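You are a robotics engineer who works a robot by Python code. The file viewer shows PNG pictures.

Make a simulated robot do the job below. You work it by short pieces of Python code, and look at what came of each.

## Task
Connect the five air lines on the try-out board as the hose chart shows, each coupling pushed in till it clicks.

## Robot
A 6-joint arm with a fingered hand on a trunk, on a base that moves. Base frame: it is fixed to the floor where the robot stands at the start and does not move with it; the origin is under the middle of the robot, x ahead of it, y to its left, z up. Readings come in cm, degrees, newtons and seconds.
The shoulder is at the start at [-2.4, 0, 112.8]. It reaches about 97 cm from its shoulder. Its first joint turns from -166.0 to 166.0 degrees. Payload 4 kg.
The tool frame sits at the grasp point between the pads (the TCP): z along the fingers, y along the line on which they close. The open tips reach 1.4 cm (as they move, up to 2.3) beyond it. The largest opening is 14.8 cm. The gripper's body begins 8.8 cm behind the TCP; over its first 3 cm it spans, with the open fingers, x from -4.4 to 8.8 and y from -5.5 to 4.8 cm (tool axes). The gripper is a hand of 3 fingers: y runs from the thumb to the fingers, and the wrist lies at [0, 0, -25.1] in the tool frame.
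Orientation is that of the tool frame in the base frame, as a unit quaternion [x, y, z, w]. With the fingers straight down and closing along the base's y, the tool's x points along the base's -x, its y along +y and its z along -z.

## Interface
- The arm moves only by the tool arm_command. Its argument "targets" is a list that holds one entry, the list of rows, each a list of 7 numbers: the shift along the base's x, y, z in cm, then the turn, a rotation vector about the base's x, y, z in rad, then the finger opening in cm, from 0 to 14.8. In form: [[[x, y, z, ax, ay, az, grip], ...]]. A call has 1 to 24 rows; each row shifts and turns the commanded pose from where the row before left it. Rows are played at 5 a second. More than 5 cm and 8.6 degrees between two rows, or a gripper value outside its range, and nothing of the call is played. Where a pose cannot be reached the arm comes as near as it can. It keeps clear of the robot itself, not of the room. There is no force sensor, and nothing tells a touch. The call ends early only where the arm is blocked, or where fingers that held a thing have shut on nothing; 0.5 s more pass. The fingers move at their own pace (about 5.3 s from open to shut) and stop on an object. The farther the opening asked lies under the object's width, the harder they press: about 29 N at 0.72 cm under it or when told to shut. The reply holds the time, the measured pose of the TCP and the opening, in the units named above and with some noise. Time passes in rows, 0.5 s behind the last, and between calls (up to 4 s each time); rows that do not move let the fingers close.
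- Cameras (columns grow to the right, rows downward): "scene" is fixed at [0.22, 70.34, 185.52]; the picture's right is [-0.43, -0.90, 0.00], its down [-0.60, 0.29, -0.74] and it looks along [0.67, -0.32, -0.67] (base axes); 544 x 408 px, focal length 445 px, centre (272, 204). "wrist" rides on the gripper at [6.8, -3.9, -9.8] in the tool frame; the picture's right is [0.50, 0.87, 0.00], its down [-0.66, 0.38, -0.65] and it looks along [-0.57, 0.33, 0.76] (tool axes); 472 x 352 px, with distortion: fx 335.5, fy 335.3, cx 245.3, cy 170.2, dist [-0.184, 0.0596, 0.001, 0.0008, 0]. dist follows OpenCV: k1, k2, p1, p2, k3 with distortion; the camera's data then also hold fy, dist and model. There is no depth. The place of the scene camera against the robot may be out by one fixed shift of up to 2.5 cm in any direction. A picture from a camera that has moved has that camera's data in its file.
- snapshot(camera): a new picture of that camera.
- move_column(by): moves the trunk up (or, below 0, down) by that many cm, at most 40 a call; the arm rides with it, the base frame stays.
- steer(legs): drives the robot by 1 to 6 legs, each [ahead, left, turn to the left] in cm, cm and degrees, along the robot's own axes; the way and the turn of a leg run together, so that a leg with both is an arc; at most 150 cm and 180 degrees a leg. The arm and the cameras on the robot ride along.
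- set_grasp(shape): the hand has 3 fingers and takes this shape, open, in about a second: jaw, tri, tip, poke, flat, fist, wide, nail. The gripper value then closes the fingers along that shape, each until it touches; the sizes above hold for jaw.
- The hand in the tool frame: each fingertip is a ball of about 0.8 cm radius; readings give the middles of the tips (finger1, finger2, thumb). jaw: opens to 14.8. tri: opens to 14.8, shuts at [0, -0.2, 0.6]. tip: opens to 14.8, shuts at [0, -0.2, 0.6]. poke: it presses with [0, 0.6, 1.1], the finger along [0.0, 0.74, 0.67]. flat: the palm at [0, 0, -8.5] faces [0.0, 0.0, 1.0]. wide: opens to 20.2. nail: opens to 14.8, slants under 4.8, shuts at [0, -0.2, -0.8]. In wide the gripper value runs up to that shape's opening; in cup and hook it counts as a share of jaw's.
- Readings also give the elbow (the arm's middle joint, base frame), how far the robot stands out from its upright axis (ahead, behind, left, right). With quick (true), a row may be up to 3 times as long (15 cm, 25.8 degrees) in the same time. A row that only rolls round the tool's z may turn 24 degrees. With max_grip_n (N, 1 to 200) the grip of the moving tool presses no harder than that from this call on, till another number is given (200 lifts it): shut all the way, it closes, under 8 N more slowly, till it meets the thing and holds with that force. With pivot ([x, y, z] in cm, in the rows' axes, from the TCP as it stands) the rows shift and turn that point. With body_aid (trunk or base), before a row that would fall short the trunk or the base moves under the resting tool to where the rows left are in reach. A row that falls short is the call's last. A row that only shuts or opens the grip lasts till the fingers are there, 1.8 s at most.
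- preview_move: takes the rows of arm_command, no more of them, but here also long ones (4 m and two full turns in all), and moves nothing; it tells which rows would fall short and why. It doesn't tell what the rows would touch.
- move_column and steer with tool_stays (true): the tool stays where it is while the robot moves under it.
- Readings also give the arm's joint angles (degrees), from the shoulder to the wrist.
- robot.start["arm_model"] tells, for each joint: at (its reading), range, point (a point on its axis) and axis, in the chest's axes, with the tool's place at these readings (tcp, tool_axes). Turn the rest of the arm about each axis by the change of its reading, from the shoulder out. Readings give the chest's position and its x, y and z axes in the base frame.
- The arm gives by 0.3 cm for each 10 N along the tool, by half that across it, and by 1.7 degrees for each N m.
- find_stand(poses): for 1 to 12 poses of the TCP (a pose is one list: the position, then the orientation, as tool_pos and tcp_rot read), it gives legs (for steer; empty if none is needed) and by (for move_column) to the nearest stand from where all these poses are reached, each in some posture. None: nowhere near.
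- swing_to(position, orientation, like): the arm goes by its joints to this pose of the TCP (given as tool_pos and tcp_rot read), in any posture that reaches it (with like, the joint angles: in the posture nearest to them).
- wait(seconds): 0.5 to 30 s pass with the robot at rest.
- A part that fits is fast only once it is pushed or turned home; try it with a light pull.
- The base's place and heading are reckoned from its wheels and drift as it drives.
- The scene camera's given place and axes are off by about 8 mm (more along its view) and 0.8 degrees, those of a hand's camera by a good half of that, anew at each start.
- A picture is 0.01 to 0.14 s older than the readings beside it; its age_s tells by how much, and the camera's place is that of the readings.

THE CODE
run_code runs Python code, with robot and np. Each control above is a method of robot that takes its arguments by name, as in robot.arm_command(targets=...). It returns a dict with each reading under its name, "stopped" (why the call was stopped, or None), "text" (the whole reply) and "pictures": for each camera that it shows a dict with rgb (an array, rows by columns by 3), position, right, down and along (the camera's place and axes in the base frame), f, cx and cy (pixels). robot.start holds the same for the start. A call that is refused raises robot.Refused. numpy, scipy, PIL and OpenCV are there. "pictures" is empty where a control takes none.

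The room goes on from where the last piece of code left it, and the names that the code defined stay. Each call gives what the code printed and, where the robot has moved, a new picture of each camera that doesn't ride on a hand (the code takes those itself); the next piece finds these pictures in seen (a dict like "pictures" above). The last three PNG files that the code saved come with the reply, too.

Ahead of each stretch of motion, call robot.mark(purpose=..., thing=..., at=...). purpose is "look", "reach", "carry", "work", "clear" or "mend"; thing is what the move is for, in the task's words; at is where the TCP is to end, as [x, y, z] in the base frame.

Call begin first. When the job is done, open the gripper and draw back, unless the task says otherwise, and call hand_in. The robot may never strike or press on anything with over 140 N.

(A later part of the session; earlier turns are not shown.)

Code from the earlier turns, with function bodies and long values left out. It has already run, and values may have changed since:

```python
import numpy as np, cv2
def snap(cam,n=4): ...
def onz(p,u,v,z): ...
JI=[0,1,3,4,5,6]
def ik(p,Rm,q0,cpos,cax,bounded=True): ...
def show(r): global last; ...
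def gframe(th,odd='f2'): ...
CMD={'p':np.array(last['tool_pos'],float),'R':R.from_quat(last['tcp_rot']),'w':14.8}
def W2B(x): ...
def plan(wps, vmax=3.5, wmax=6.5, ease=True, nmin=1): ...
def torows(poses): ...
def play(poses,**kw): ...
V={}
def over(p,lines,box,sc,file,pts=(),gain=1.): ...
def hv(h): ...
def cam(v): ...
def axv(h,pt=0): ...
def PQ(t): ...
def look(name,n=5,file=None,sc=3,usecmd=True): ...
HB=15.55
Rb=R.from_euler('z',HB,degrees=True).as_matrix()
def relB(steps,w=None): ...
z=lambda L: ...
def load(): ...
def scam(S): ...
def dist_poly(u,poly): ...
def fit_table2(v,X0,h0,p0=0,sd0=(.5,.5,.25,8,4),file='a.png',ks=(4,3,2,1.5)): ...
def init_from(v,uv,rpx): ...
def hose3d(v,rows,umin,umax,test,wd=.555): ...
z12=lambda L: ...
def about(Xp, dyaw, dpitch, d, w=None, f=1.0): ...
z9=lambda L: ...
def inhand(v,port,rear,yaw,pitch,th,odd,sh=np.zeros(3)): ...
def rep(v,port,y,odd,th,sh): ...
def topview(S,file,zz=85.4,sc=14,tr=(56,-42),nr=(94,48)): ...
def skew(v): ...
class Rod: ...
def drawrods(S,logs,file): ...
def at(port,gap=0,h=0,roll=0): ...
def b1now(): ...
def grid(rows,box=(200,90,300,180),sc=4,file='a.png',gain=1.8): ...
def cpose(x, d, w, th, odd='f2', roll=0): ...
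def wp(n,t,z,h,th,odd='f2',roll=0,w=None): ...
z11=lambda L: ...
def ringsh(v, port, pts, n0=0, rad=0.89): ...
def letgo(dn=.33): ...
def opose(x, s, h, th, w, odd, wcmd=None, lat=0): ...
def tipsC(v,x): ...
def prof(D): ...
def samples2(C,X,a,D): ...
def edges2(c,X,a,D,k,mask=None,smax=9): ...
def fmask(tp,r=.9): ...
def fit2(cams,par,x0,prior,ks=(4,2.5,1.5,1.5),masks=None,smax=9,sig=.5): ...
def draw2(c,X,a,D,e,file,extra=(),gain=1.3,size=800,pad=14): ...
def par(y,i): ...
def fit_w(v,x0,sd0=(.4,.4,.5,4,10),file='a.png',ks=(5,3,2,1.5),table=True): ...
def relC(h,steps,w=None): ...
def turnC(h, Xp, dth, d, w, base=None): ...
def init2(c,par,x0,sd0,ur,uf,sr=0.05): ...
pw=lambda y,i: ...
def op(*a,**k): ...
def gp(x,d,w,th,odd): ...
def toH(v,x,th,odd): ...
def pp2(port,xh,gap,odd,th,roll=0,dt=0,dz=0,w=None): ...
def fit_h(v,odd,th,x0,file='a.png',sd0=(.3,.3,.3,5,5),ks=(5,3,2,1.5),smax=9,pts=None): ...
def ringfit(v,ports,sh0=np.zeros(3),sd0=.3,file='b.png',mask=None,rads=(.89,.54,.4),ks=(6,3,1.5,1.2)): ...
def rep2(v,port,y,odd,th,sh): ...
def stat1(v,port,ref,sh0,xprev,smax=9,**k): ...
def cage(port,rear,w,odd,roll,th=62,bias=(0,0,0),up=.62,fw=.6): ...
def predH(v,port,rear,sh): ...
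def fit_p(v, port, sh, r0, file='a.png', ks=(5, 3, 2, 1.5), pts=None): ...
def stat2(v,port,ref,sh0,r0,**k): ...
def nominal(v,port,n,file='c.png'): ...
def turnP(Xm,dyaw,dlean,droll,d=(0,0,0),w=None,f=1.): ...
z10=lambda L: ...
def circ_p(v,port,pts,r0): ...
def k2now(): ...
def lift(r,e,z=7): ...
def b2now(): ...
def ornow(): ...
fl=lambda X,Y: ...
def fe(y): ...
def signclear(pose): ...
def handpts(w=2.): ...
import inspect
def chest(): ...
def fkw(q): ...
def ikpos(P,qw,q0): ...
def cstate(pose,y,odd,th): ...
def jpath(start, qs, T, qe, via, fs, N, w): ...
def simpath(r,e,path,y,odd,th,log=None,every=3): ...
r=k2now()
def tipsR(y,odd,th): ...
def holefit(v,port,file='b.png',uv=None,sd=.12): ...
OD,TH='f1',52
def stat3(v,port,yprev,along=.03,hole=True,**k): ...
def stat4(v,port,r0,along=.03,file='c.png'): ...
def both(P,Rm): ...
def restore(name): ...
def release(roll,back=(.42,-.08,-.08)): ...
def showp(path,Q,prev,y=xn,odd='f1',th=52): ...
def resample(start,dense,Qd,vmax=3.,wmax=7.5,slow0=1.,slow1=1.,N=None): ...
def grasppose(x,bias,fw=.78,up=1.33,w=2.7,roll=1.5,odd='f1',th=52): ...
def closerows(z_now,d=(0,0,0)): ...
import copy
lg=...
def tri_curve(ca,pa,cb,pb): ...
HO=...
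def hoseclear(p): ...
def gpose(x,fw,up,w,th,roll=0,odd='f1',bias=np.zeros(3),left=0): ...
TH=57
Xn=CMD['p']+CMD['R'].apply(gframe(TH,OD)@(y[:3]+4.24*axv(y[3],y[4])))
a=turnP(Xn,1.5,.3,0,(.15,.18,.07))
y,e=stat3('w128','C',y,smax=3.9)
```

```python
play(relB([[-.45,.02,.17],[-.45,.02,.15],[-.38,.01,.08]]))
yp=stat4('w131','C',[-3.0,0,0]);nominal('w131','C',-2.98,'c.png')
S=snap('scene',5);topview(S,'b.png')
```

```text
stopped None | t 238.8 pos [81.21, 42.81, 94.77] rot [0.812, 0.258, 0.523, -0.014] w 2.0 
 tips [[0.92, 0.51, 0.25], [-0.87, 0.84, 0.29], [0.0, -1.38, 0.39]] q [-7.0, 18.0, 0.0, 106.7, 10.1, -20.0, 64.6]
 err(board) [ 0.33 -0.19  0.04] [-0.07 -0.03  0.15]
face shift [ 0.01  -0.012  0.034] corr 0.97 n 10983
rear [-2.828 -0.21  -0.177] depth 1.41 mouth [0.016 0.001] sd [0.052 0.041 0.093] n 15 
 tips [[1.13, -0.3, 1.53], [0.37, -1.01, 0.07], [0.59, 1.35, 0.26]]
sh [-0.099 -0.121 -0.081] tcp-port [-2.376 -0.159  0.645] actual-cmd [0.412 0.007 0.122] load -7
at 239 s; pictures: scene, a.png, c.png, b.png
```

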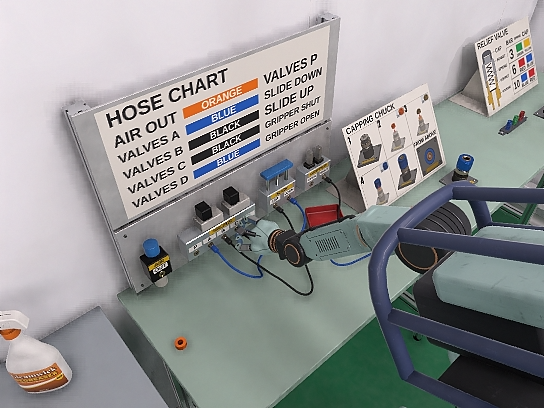

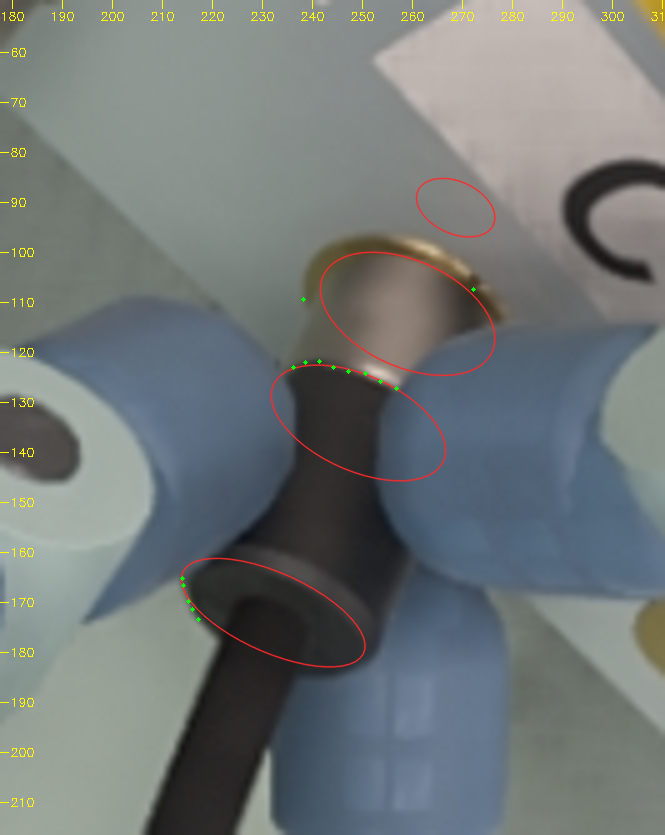

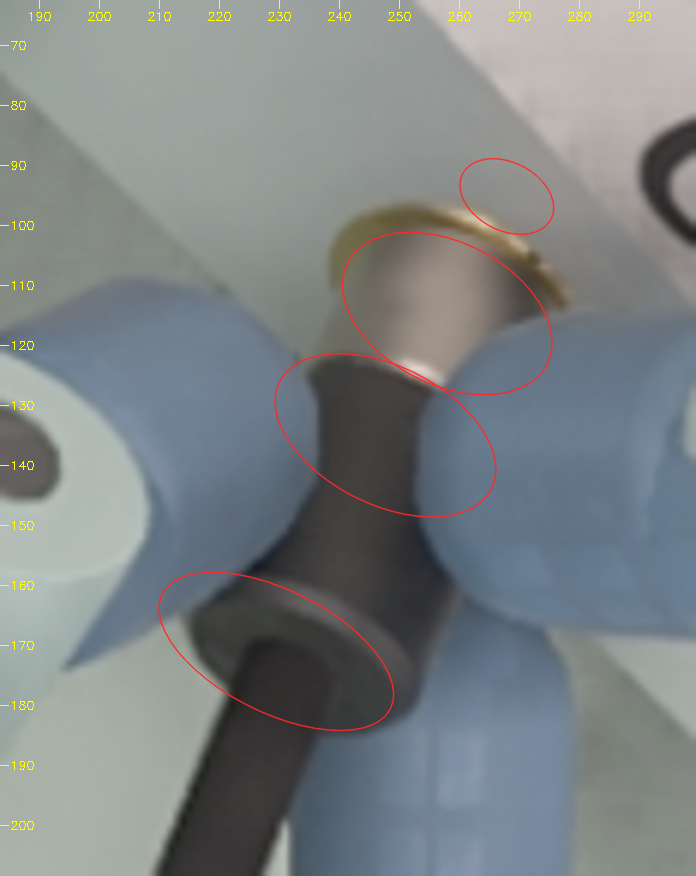

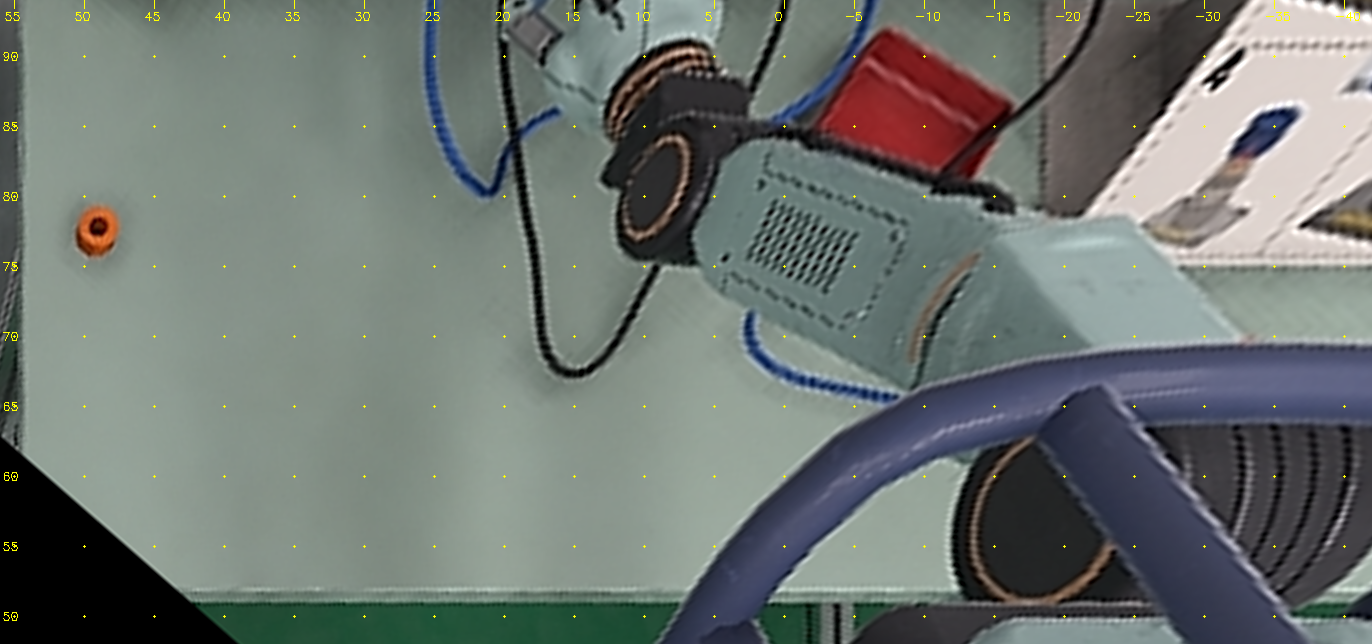

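```python
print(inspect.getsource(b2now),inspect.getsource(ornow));cpos,cax=chest()
for nm,(n_,t_,h_) in dict(b2F=(67.7,-22.6,-105),b2N=(61.7,-21.5,-107),oF=(68,-36,-107),oN=(62,-34.5,-107)).items():
    for od in ('f1','f2'):
        x=np.r_[Rb@[n_,t_,85.78],HB+h_,0];t=cpose(x,[.7,0,0],2.7,52,od);print(nm,od,*both(t[0],t[1]),round(signclear(PQ(t)),1))
for port in ('D','OPEN','OUT','P'):
  for roll in (-35,-20,0,15,30):
    print(port,roll,*[' '.join(str(q[3:]) for q in both(T[0],T[1].as_matrix()))+' |' for T in [cage(port,[-3.5,0,0],2.8,'f1',roll,th) for th in (52,63)]])
over(V['w55'],[],(0,0,472,352),3,'a.png',gain=1.3);over(V['w42'],[],(0,0,472,352),3,'b.png',gain=1.3);topview(V['s0'],'c.png',tr=(30,-50),nr=(94,48),sc=18)
```

```text
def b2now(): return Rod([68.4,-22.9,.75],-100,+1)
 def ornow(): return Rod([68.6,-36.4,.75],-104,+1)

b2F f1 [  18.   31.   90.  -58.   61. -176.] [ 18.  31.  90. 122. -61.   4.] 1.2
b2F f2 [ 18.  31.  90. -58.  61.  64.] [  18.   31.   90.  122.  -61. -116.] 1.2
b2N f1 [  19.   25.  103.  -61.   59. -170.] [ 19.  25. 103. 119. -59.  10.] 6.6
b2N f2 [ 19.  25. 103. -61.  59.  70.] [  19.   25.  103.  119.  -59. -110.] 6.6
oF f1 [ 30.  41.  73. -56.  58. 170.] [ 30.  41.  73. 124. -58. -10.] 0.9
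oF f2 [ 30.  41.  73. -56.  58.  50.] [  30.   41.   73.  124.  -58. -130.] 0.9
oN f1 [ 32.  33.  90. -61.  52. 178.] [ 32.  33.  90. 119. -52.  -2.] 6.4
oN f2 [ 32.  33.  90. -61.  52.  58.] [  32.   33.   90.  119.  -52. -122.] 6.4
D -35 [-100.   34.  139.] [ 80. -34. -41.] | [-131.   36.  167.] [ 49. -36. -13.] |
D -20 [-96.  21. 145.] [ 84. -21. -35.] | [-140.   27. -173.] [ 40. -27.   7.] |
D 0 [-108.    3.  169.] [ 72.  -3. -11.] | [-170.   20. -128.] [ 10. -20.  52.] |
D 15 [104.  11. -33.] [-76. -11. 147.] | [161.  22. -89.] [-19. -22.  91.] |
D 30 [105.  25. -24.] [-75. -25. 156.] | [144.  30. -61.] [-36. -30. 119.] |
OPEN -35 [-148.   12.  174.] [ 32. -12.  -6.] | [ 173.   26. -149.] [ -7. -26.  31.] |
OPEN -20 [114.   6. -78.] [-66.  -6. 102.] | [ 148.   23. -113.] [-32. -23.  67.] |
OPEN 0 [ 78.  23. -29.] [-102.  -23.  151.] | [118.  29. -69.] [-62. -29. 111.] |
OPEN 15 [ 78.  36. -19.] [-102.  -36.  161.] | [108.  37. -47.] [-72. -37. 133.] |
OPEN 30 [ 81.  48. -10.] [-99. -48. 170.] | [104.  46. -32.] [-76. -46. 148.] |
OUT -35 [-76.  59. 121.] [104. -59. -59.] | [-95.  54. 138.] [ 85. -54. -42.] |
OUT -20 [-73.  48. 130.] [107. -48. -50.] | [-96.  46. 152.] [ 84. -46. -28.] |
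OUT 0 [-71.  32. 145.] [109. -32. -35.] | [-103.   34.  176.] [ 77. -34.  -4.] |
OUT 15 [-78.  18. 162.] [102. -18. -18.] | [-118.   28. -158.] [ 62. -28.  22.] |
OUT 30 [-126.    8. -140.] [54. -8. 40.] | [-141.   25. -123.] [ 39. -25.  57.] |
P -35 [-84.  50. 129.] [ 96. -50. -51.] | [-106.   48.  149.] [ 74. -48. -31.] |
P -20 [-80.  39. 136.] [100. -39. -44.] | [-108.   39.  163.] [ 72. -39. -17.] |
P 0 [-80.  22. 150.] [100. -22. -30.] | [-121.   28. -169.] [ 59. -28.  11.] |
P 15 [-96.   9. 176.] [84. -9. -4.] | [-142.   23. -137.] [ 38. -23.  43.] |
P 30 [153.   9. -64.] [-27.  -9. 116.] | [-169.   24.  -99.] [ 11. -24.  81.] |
at 239 s; pictures: a.png, b.png, c.png
```

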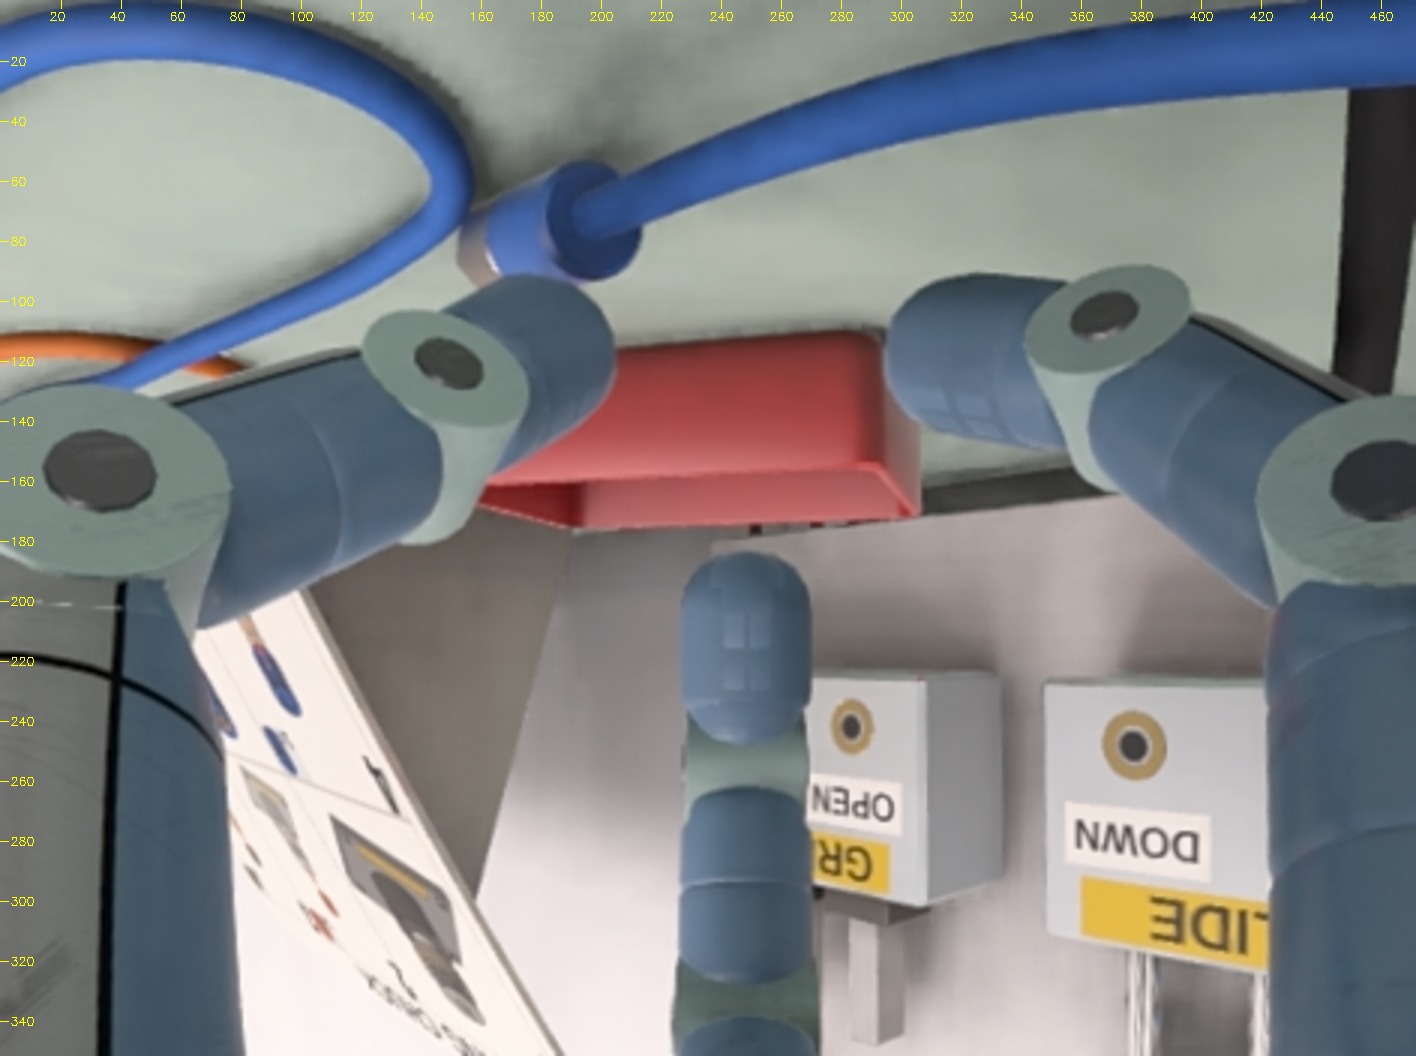

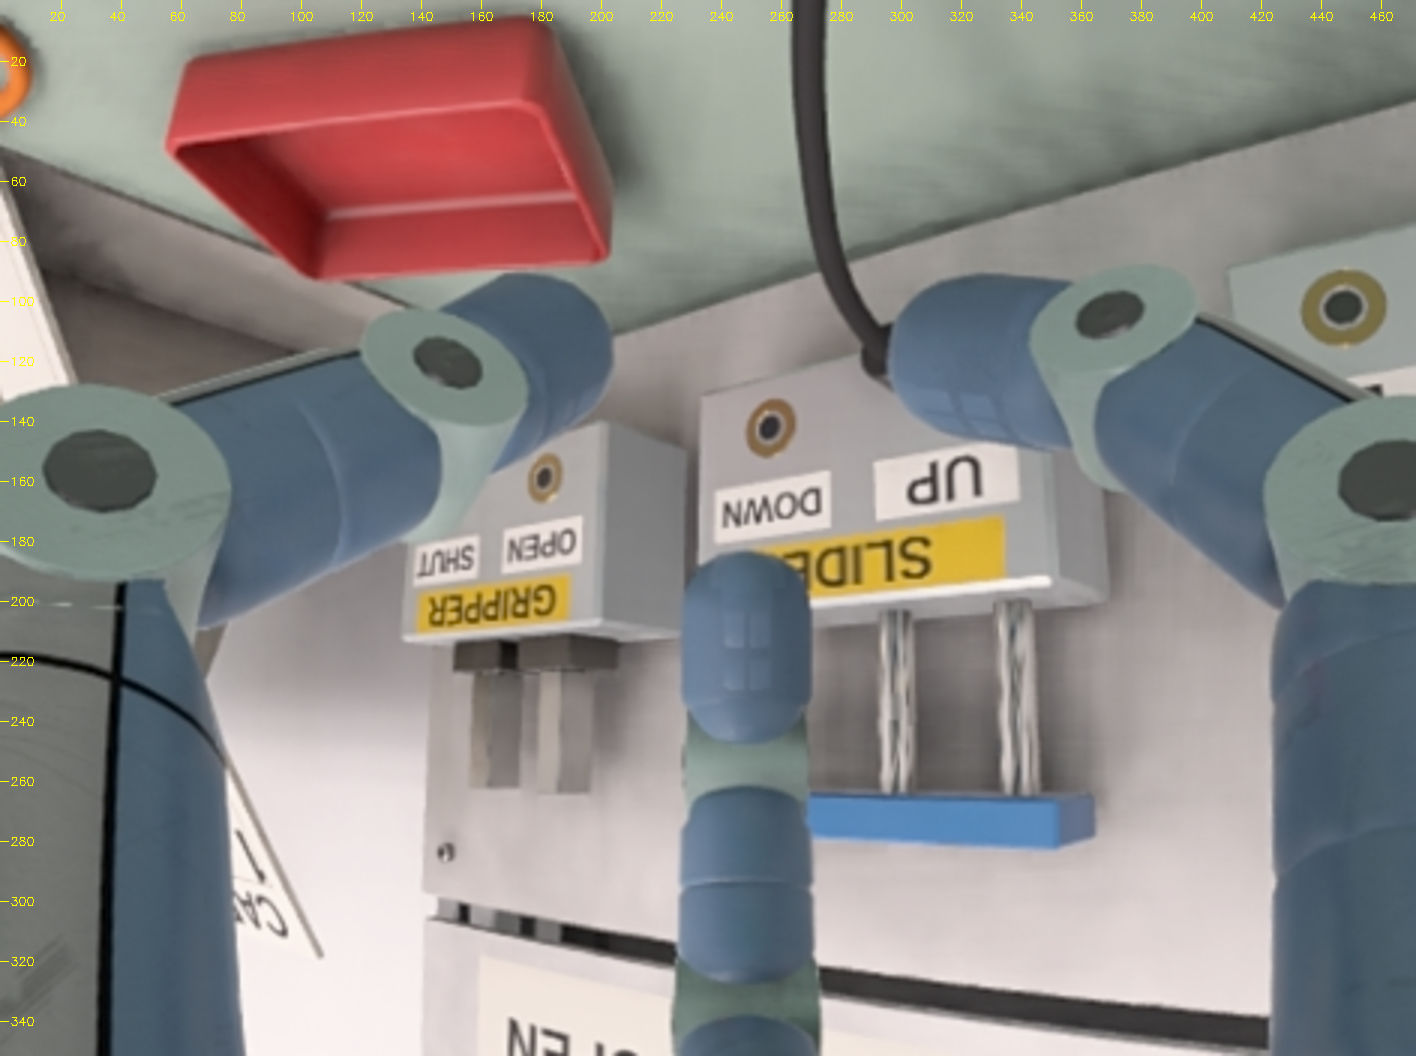

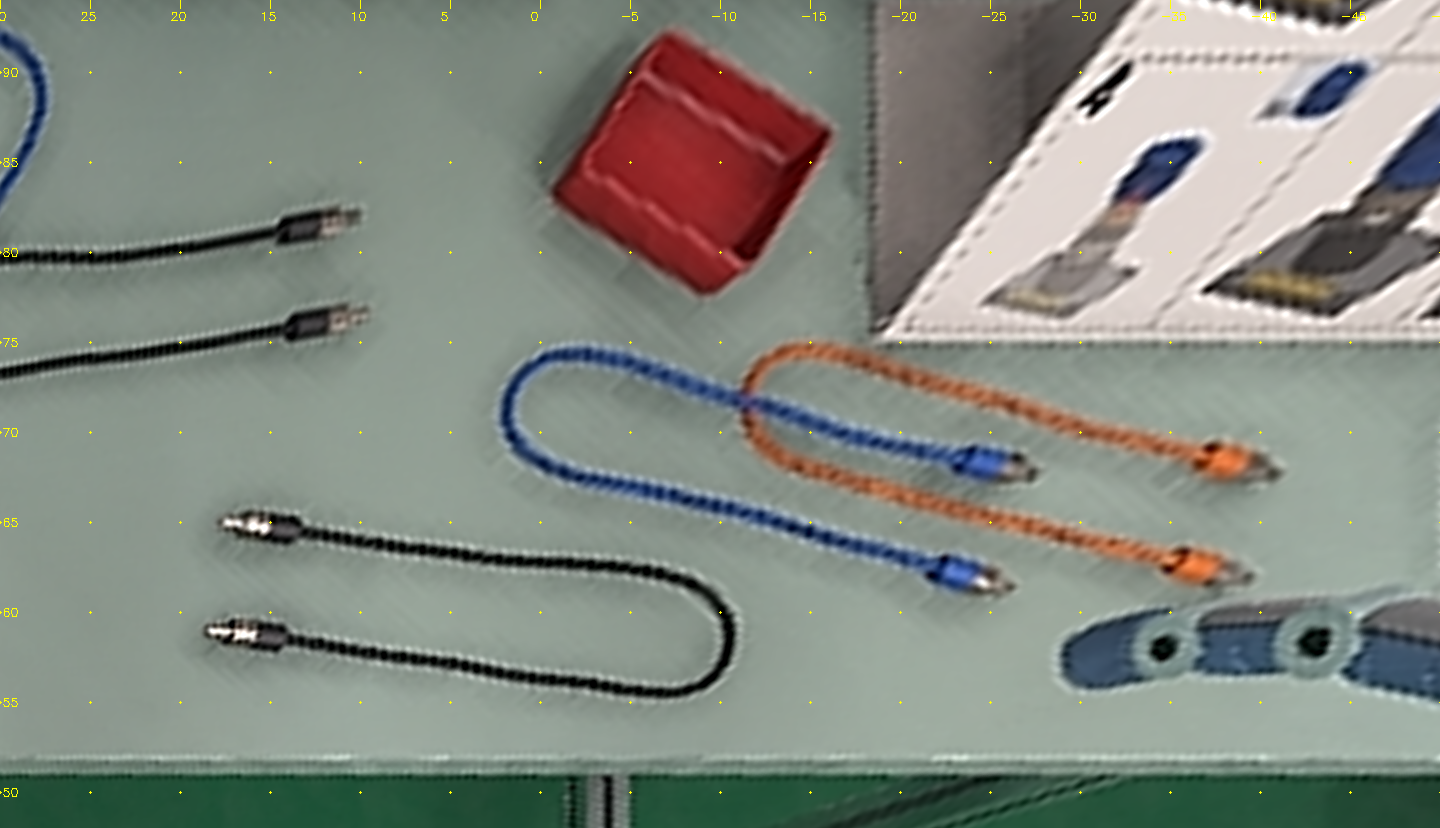

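```python
TH=50;xn=np.array([-.68,0,-1.05,0,0.]);K2=lg[-1]
r2=copy.deepcopy(r);r2.carry(1,[(61,11,6,100),(70,13,10,45),at('C',-1.2)],pr=False);K2=r2.pts()[0]
xb=np.r_[Rb@[68.3,-22.9,85.78],HB-100,0]
G=PQ(cpose(xb,[.7,0,.2],1.4,TH,'f1'));qs,_=ik(G[0],G[1].as_matrix(),np.array([18,31,90,122,-61,4.]),cpos,cax)
T=PQ(pp2('D',xn,2,'f1',TH,27,w=1.4));qe,_=ik(T[0],T[1].as_matrix(),np.array([3,18,102,100,22,-20.]),cpos,cax);print(qs,qe)
dense,Qd=jpath(G,qs,T,qe,[(66.5,-22.5,89.5),(66,-15,93),(72,0,96),(82,12,96.5)],[(.15,.12),(.35,.35),(.6,.62),(.86,.92)],150,1.4)
path,Q=resample(G,dense,Qd,2.6,7.4,.6,1.0);print(len(path));showp(path[::2],Q[::2],G,xn,th=TH)
rb=b2now();lg=[rb.pts()[0]];simpath(rb,0,path+[PQ(pp2('D',xn,-1.2,'f1',TH,27,w=1.4))],xn,'f1',TH,lg,4);drawrods(V['s0'],lg+[K2],'a.png');print(lg[-1].round(1))
```

```text
[ 19.082  29.393  92.524 120.841 -56.077   0.573] [  6.393  14.791 105.205  99.54   23.11  -21.992]
22
[ 67.8 -22.9  86.4] [-99.  -1.   0.] [ 19.  28.  95. 120. -54.   0.] sign 2.4 zmin 85.8 step 0.7 1.5
[ 66.5 -21.6  88.7] [-91.  -3.   2.] [ 21.  20. 104. 118. -46.  -2.] sign 5.4 zmin 88.1 step 2.9 8.3
[ 66.  -17.2  91. ] [-78.  -6.   5.] [ 20.   9. 114. 115. -34.  -6.] sign 8.6 zmin 90.3 step 4.9 13.6
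[ 66.  -12.4  92.6] [-66.  -7.   9.] [ 18.   2. 122. 113. -25.  -8.] sign 10.9 zmin 91.8 step 5.1 12.0
[67.5 -7.7 93.7] [-56.  -8.  12.] [ 15.  -2. 125. 111. -19. -10.] sign 12.6 zmin 92.9 step 5.1 10.3
[69.5 -3.2 94.6] [-46.  -7.  15.] [ 13.  -4. 126. 109. -13. -12.] sign 15.1 zmin 93.7 step 5.1 9.6
[71.8  1.2 95.1] [-36.  -7.  18.] [ 10.  -4. 125. 107.  -6. -14.] sign 18.3 zmin 94.1 step 5.1 9.9
[74.6  5.3 95.4] [-26.  -6.  21.] [  9.  -2. 123. 105.   2. -16.] sign 21.5 zmin 94.3 step 5.1 10.3
[77.7  9.2 95.5] [-16.  -4.  23.] [  8.   2. 119. 103.   9. -18.] sign 23.9 zmin 94.4 step 5.1 10.0
[81.4 12.6 95.6] [-8. -2. 25.] [  7.   7. 114. 101.  17. -20.] sign 25.0 zmin 94.4 step 5.1 9.3
[84.9 14.9 94.7] [-1. -0. 27.] [  7.  13. 107. 100.  22. -22.] sign 25.2 zmin 93.5 step 4.4 6.6
3 [ 66. -20.   5.] [-84.  -5.   4.] F [ 0.44  0.04 -0.44] M [-0.  -2.1 -2.3] | far [ 62. -20.   1.] -95
7 [ 67. -10.   8.] [-61.  -8.  10.] F [ 0.48 -0.01 -0.4 ] M [ 0.3 -2.9 -1.4] | far [ 62. -14.   1.] -76
11 [71. -1. 10.] [-41.  -7.  16.] F [ 0.38 -0.12 -0.43] M [ 0.2 -2.9  0.6] | far [ 61. -12.   1.] -70
15 [76.  7. 10.] [-21.  -5.  22.] F [-0.03 -0.39 -0.55] M [-0.1 -2.7  2.3] | far [ 61. -11.   1.] -70
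19 [83. 14. 10.] [-4. -1. 26.] F [-0.18 -0.45 -0.49] M [-0.3 -2.1  2. ] | far [ 62. -11.   1.] -88
22 [89. 15.  9.] [ 0. -0. 27.] F [-0.48 -0.51 -0.52] M [-0.5 -1.8  2. ] | far [ 62. -11.   1.] -97
[[ 91.9  15.3   9.2]
 [ 89.1  15.3   9.2]
 [ 86.9  15.2   8.9]
 [ 84.6  15.1   8.5]
 [ 82.4  15.    7.9]
 [ 80.2  14.8   7.3]
 [ 78.   14.8   6.5]
 [ 75.9  14.8   5.8]
 [ 73.7  15.    5.1]
 [ 71.5  15.3   4.4]
 [ 69.4  15.9   3.7]
 [ 67.4  16.8   3.1]
 [ 65.3  16.9   2.2]
 [ 63.5  16.    1.3]
 [ 62.3  14.1   0.5]
 [ 62.2  11.8   0.3]
 [ 62.8   9.6   0.4]
 [ 63.2   7.4   0.5]
 [ 63.4   5.1   0.6]
 [ 63.5   2.8   0.6]
 [ 63.4   0.5   0.6]
 [ 63.3  -1.8   0.6]
 [ 63.1  -4.    0.6]
 [ 62.8  -6.3   0.6]
 [ 62.5  -8.6   0.7]
 [ 62.3 -10.9   0.7]
 [ 61.9 -13.6   0.7]]
at 239 s; pictures: a.png
```

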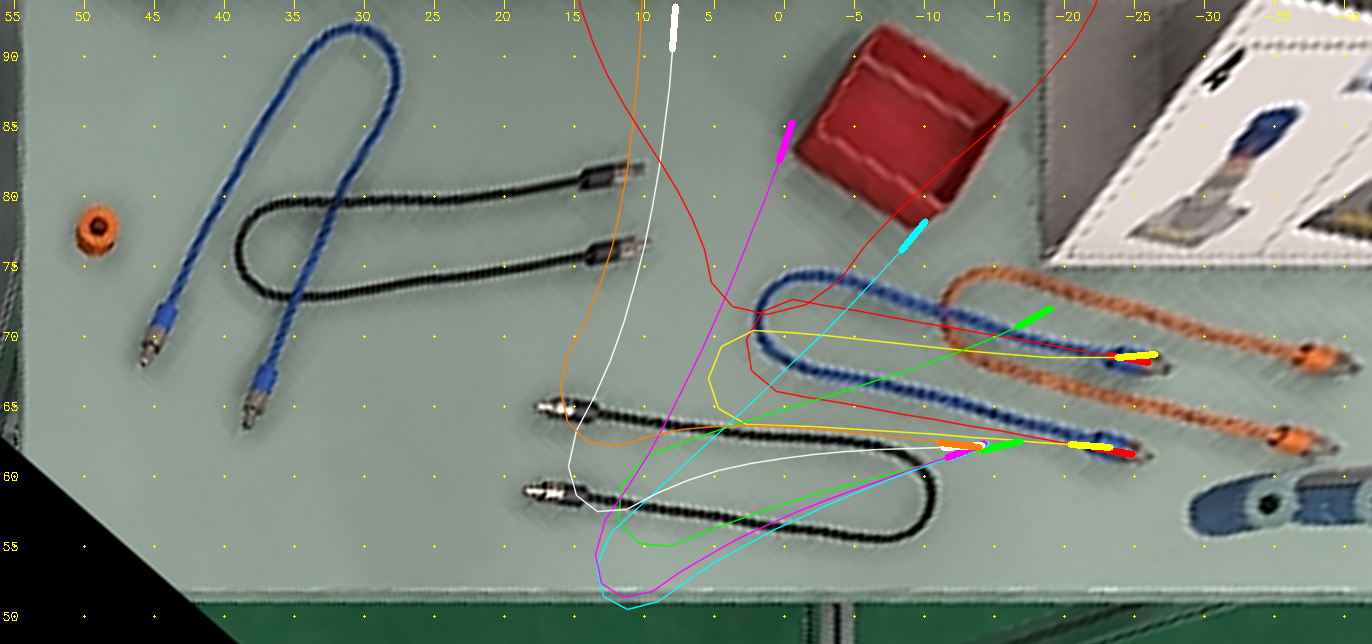

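```python
HO=np.vstack([HO,*[np.linspace(a,b,4)+[0,0,85.03] for a,b in zip(K2[:-1],K2[1:])]])
q0=np.array(last['joint angles'])[JI];cpos,cax=chest()
p=CMD['p']+Rb@[.4,-.08,.03];first=[(p,CMD['R'],1.9),(p+Rb@[-.08,0,0],CMD['R'],2.4),(p+Rb@[-.08,0,0],CMD['R'],2.75)];G=first[-1];qs,_=ik(G[0],G[1].as_matrix(),q0,cpos,cax);g=W2B(G[0])
pre=PQ(cpose(xb,[.3,0,2.4],3.0,TH,'f1'));qe,e=ik(pre[0],pre[1].as_matrix(),np.array([18,31,90,122,-61,4.]),cpos,cax)
dense,Qd=jpath(G,qs,pre,qe,[g+[-1.6,-.2,1.0],(83,14,98.5),(71,-10,96),(68.2,-21.5,91.3)],[(.04,.01),(.18,.12),(.62,.66),(.9,.97)],150,3.0)
path,Q=resample(G,dense,Qd,3.8,7.8,.8,.8);print(len(path));showp(path,Q,G,th=TH);print([hoseclear(p)[0] for p in path])
txt=robot.preview_move(targets=[torows((first+path)[-24:])])['text'];print(txt)
assert 'every row' in txt and len(path)<=24 and min(signclear(p) for p in path)>1.5
robot.mark(purpose='clear',thing='black hose coupling in VALVES C',at=path[2][0].round(1).tolist())
play(first)
robot.mark(purpose='reach',thing='coupling of the second blue hose',at=pre[0].round(1).tolist())
play(path)
look('w132',file='b.png',usecmd=False);xk2=fit_w('w132',xb,ks=(12,6,3,1.5));tipsC('w132',xk2)
S=snap('scene',5);topview(S,'c.png')
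```

```text
19
[88.4 19.8 94.2] [-6. 12. 13.] [ -7.  17. 108.  11. -20.  64.] sign 32.5 zmin 92.9 step 1.0 0.1
[87.1 19.5 95. ] [-6. 12. 13.] [ -7.  14. 111.  13. -20.  63.] sign 32.3 zmin 93.6 step 1.5 0.6
[85.5 18.2 96.1] [-8. 13. 13.] [ -7.  11. 114.  16. -21.  61.] sign 31.1 zmin 94.6 step 2.3 2.1
[83.6 15.7 97.2] [-13.  13.  14.] [ -6.   8. 118.  21. -23.  58.] sign 29.1 zmin 95.7 step 3.4 4.2
[81.5 12.8 97.4] [-18.  14.  14.] [ -5.   5. 122.  28. -26.  54.] sign 27.0 zmin 95.8 step 3.7 5.2
[79.5  9.7 97.3] [-24.  14.  14.] [ -3.   3. 125.  36. -28.  49.] sign 25.0 zmin 95.7 step 3.7 5.8
[77.8  6.5 97. ] [-30.  13.  13.] [ -2.   2. 127.  43. -31.  45.] sign 22.3 zmin 95.6 step 3.7 6.2
[76.1  3.3 96.7] [-36.  13.  12.] [ -1.   2. 128.  51. -33.  40.] sign 19.6 zmin 95.3 step 3.7 6.7
[74.5 -0.  96.4] [-43.  13.  11.] [  0.   2. 128.  59. -36.  35.] sign 16.9 zmin 95.0 step 3.7 7.2
[73.1 -3.3 95.9] [-50.  12.  10.] [  2.   3. 127.  68. -39.  30.] sign 14.2 zmin 94.7 step 3.6 7.6
[71.9 -6.4 95.5] [-57.  12.   8.] [  3.   5. 124.  76. -42.  25.] sign 12.1 zmin 94.2 step 3.4 7.6
[70.9 -9.3 95. ] [-64.  11.   7.] [  5.   7. 121.  84. -45.  21.] sign 10.5 zmin 93.8 step 3.1 7.6
[ 70.1 -12.   94.4] [-71.  10.   6.] [  7.  10. 117.  92. -47.  16.] sign 8.6 zmin 93.2 step 2.9 7.6
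[ 69.5 -14.5  93.6] [-78.   8.   4.] [ 10.  13. 112. 100. -50.  11.] sign 7.2 zmin 92.4 step 2.7 7.6
[ 68.9 -16.8  92.6] [-86.   6.   3.] [ 12.  16. 107. 107. -53.   7.] sign 6.3 zmin 91.5 step 2.7 7.6
[ 68.4 -19.2  91.4] [-92.   3.   2.] [ 15.  20. 101. 115. -55.   3.] sign 5.1 zmin 90.4 step 2.8 7.6
[ 68.3 -21.1  90.1] [-97.   1.   1.] [ 17.  24.  96. 120. -57.  -0.] sign 3.4 zmin 89.1 step 2.3 5.1
[ 68.3 -22.1  89. ] [-99.   0.   1.] [ 18.  26.  93. 122. -57.  -1.] sign 2.5 zmin 88.0 step 1.5 2.4
[ 68.4 -22.6  88.1] [-100.   -0.    0.] [ 19.  27.  92. 122. -58.  -2.] sign 2.0 zmin 87.2 step 1.0 1.1
[np.float64(0.4), np.float64(0.5), np.float64(1.7), np.float64(3.2), np.float64(4.3), np.float64(3.8), np.float64(4.5), np.float64(4.7), np.float64(5.0), np.float64(5.0), np.float64(4.5), np.float64(5.0), np.float64(4.9), np.float64(5.3), np.float64(6.4), np.float64(7.7), np.float64(7.8), np.float64(7.3), np.float64(6.9)]
every row is in reach
fingertips at the last pose, as now bent (base frame): [[72.0, -5.1, 89.7], [70.8, -4.3, 88.6], [73.1, -3.9, 88.3]]
stopped None | t 240.0 pos [81.19, 42.81, 94.76] rot [0.813, 0.259, 0.522, -0.015] w 2.6 
 tips [[1.21, 0.7, 0.28], [-1.24, 0.96, 0.34], [-0.08, -1.83, 0.42]] q [-6.9, 18.0, 0.0, 106.4, 10.1, -19.3, 64.5]
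 err(board) [-0.01 -0.1   0.  ] [-0.02  0.14  0.27]
stopped None | t 244.3 pos [71.85, -4.12, 89.08] rot [0.807, -0.413, 0.228, 0.355] w 2.94 
 tips [[2.05, 1.19, 0.6], [-1.91, 1.03, 0.56], [-0.02, -2.29, 0.61]] q [18.9, 27.2, 0.0, 92.2, 122.5, -57.5, -2.3]
 err(board) [-0.12  0.06  0.  ] [0.11 0.13 0.18]
coupling [ 68.384 -22.851  85.812] heading,pitch [-86.5   0.4] sd [0.026 0.024 0.042 0.279 0.387] rms 0.47 n 66
tips in coupling [[2.42, -0.15, 4.57], [0.28, -2.14, 2.09], [0.1, 1.78, 1.98]] z [5.36 2.88 2.76]
at 244 s; pictures: scene, b.png, a.png, c.png
```

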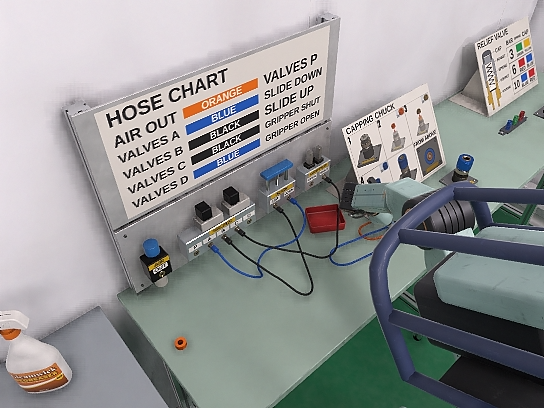

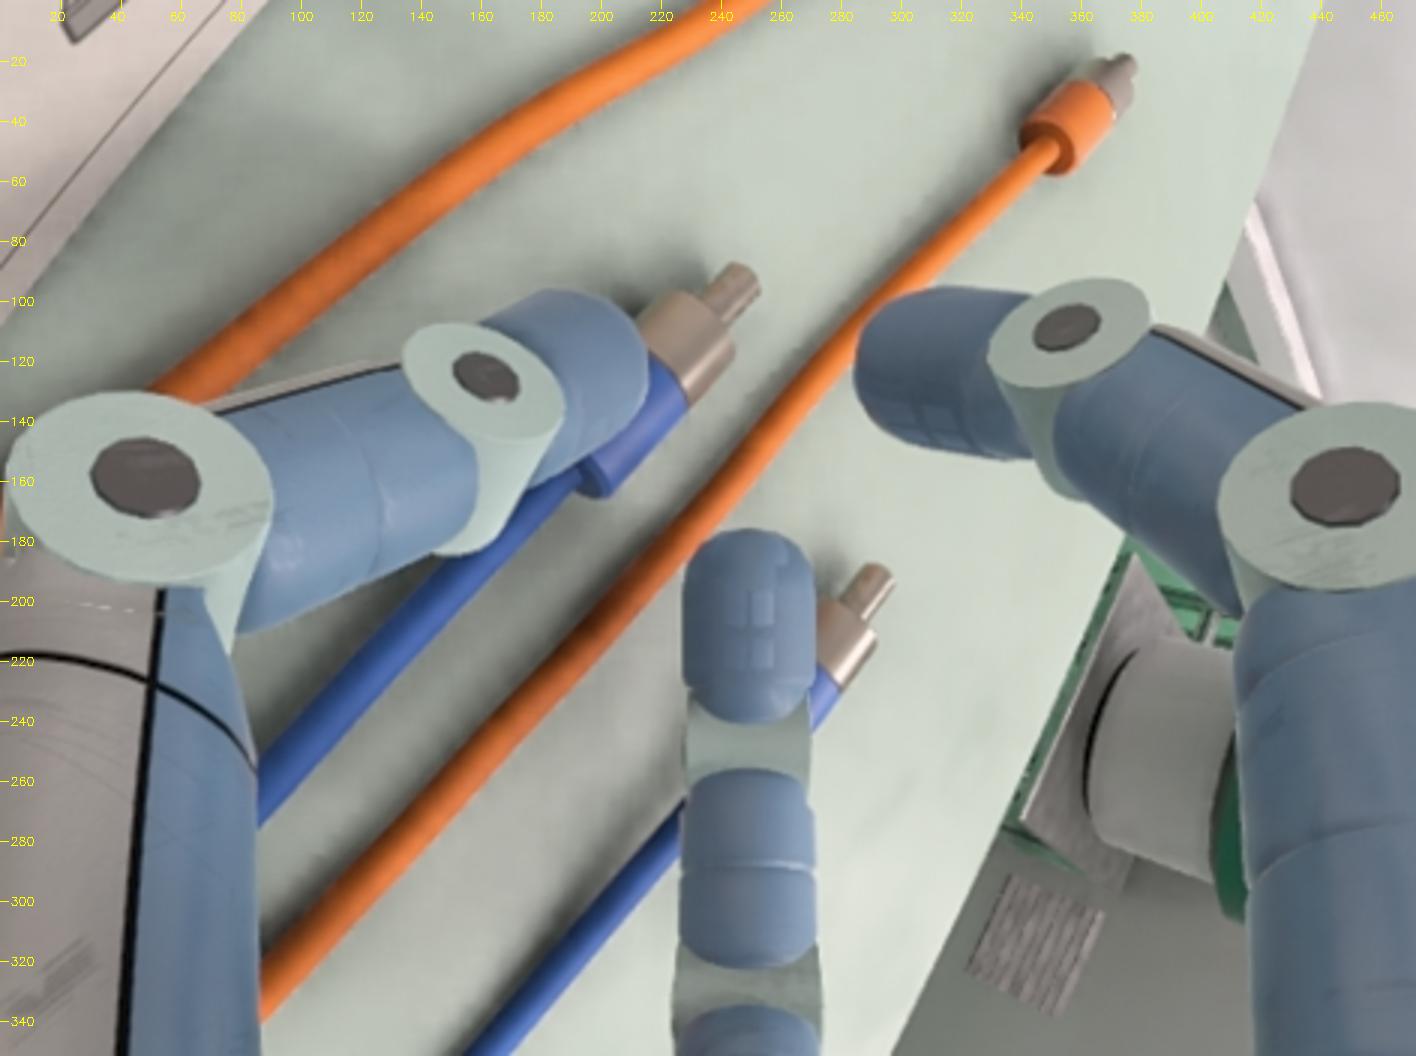

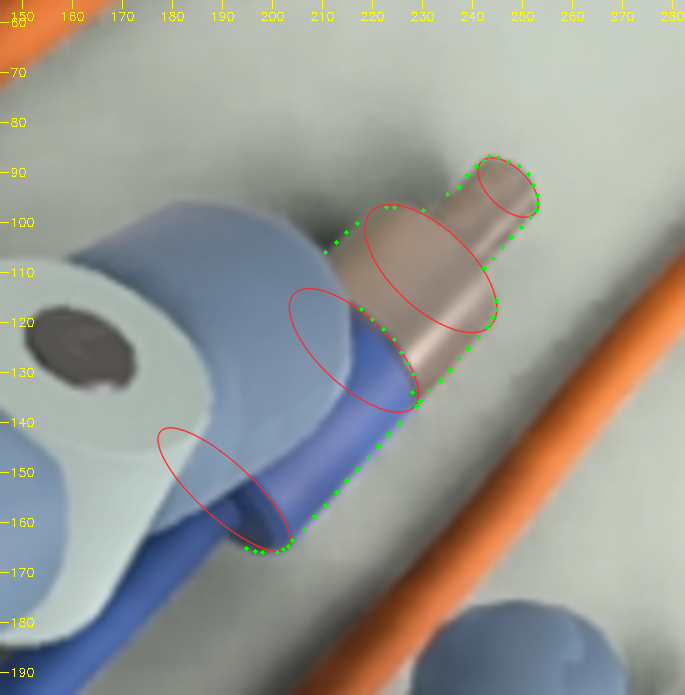

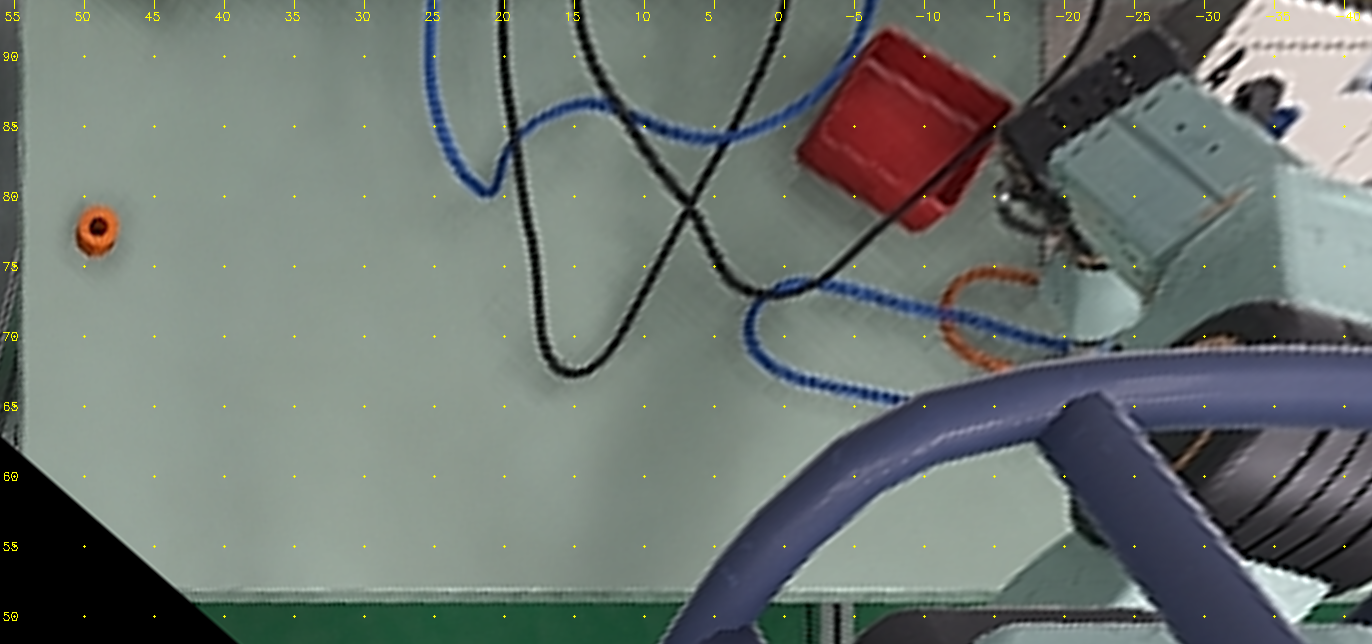

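```python
c=cam('w132');print([((onz(c,*uv,85.5)-xk2[:3])@np.c_[hv(xk2[3]),hv(xk2[3]+90)]).round(1) for uv in [(230,175),(200,205),(260,140),(100,100),(140,68)]])
xoN=fit_w('w132',init2(c,pw,np.r_[Rb@[62.7,-34.7,85.78],HB-104,0],np.array((.6,.6,.1,8,3)),(348,49),(368,28)),file='c.png')
bias=CMD['p']-V['w132']['P'];print(W2B(bias));bias[2]=-.06
t=grasppose(xk2,bias,fw=.82,th=TH);print(signclear(PQ(t)))
robot.mark(purpose='reach',thing='coupling of the second blue hose',at=t[0].round(1).tolist())
play(plan([t],vmax=.9,nmin=2))
look('w133',usecmd=False);xk3=fit_w('w133',xk2);tipsC('w133',xk3);y=toH('w133',xk3,TH,'f1');print(load(),y,V['w133']['P']);tipsR(y,'f1',TH)
```

```text
[array([ 1.1, -2.5]), array([-0.9, -2.3]), array([ 3.6, -2.5]), array([-1.2,  4. ]), array([0.7, 3.9])]
coupling [ 62.717 -34.83   85.776] heading,pitch [-90.    0.7] sd [0.03  0.066 0.041 0.312 0.372] rms 0.51 n 97
[ 0.097 -0.056  0.002]
1.0137436892168568
stopped None | t 245.5 pos [72.07, -4.4, 87.31] rot [0.798, -0.431, 0.231, 0.354] w 2.79 
 tips [[1.89, 1.1, 0.55], [-1.73, 1.23, 0.45], [0.09, -2.23, 0.67]] q [18.9, 29.5, 0.0, 91.5, 121.8, -57.2, 1.5]
 err(board) [-0.06  0.15  0.27] [0.1  0.34 0.28]
coupling [ 68.455 -22.793  85.923] heading,pitch [-87.1  -0.6] sd [0.025 0.021 0.036 0.273 0.345] rms 0.63 n 83
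tips in coupling [[2.69, -0.14, 2.64], [0.62, -2.06, 0.33], [0.5, 1.75, 0.21]] z [3.51 1.22 1.1 ]
3 [-0.739  0.077 -1.359 -0.874 -0.543] [72.004 -4.353 87.28 ]
read tips in coupling [[2.54, -0.05, 2.7], [0.54, -2.0, 0.4], [0.56, 1.91, 0.14]] D [2.71 2.04 1.91]
at 245 s; pictures: scene, c.png, a.png
```

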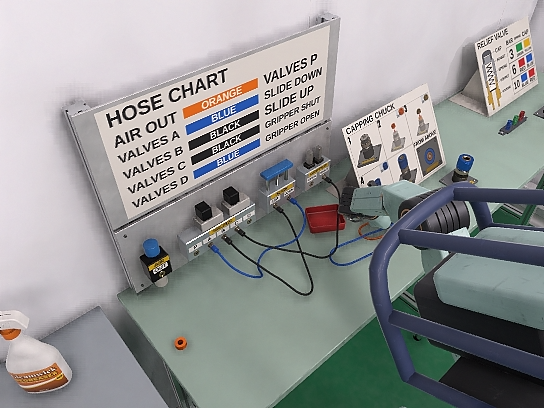

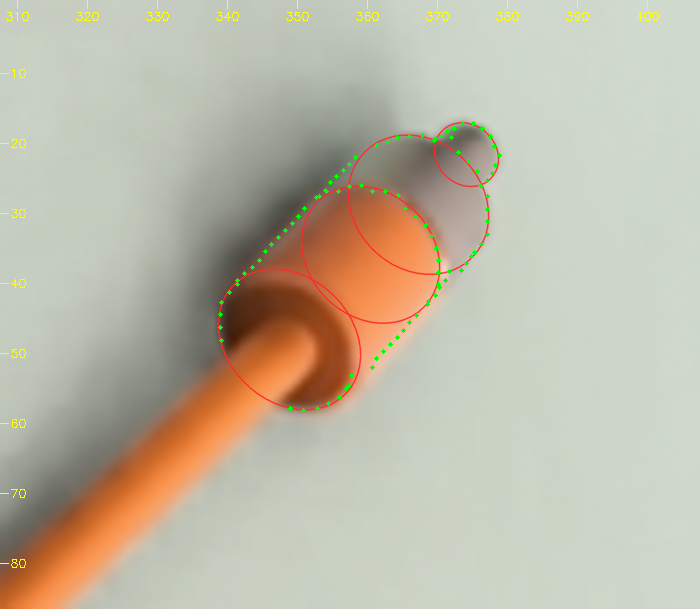

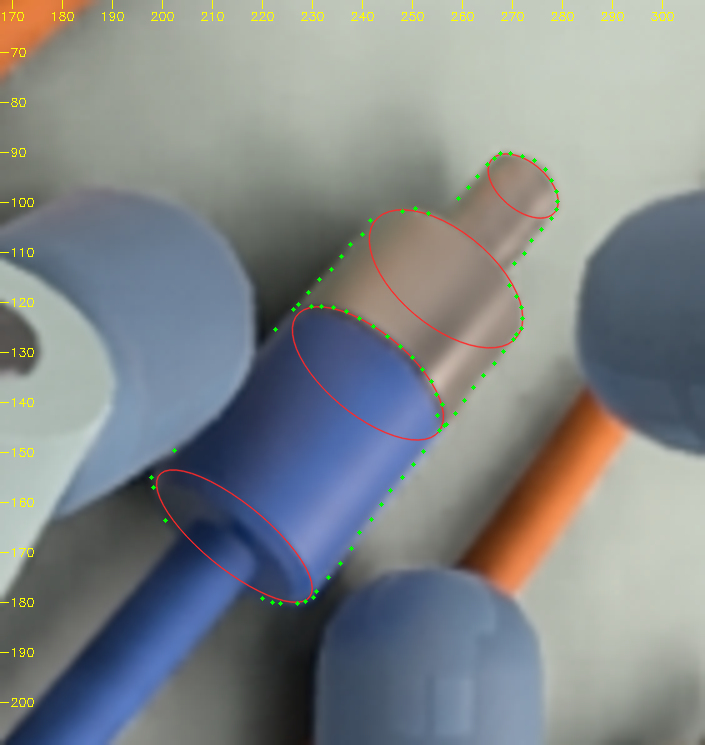

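```python
h=xk3[3]
play(relC(h,[[.05,.08,.28],[.03,.12,-.02],[0,0,-.16],[0,0,-.16]],2.38))
look('w134',usecmd=False,file='b.png');xk3=fit_w('w134',xk2);tipsC('w134',xk3);y=toH('w134',xk3,TH,'f1');print(load(),y,V['w134']['P']);tipsR(y,'f1',TH)
```

```text
stopped None | t 246.8 pos [72.37, -4.53, 87.1] rot [0.798, -0.43, 0.232, 0.353] w 2.44 
 tips [[1.72, 1.01, 0.7], [-1.41, 1.01, 0.48], [-0.02, -2.04, 0.51]] q [19.0, 30.0, 0.0, 91.0, 121.8, -57.1, 1.4]
 err(board) [0.02 0.07 0.12] [0.09 0.24 0.44]
coupling [ 68.653 -22.838  85.903] heading,pitch [-86.9  -1.1] sd [0.023 0.019 0.036 0.271 0.375] rms 0.63 n 79
tips in coupling [[2.67, -0.02, 2.35], [0.93, -1.65, 0.32], [0.8, 1.66, 0.1]] z [3.16 1.17 0.96]
1 [-0.919 -0.039 -1.172 -0.78  -1.096] [72.338 -4.514 87.075]
read tips in coupling [[2.69, 0.06, 2.3], [0.84, -1.53, 0.33], [0.62, 1.8, 0.06]] D [2.3  1.56 1.81]
at 247 s; pictures: scene, b.png, a.png
```

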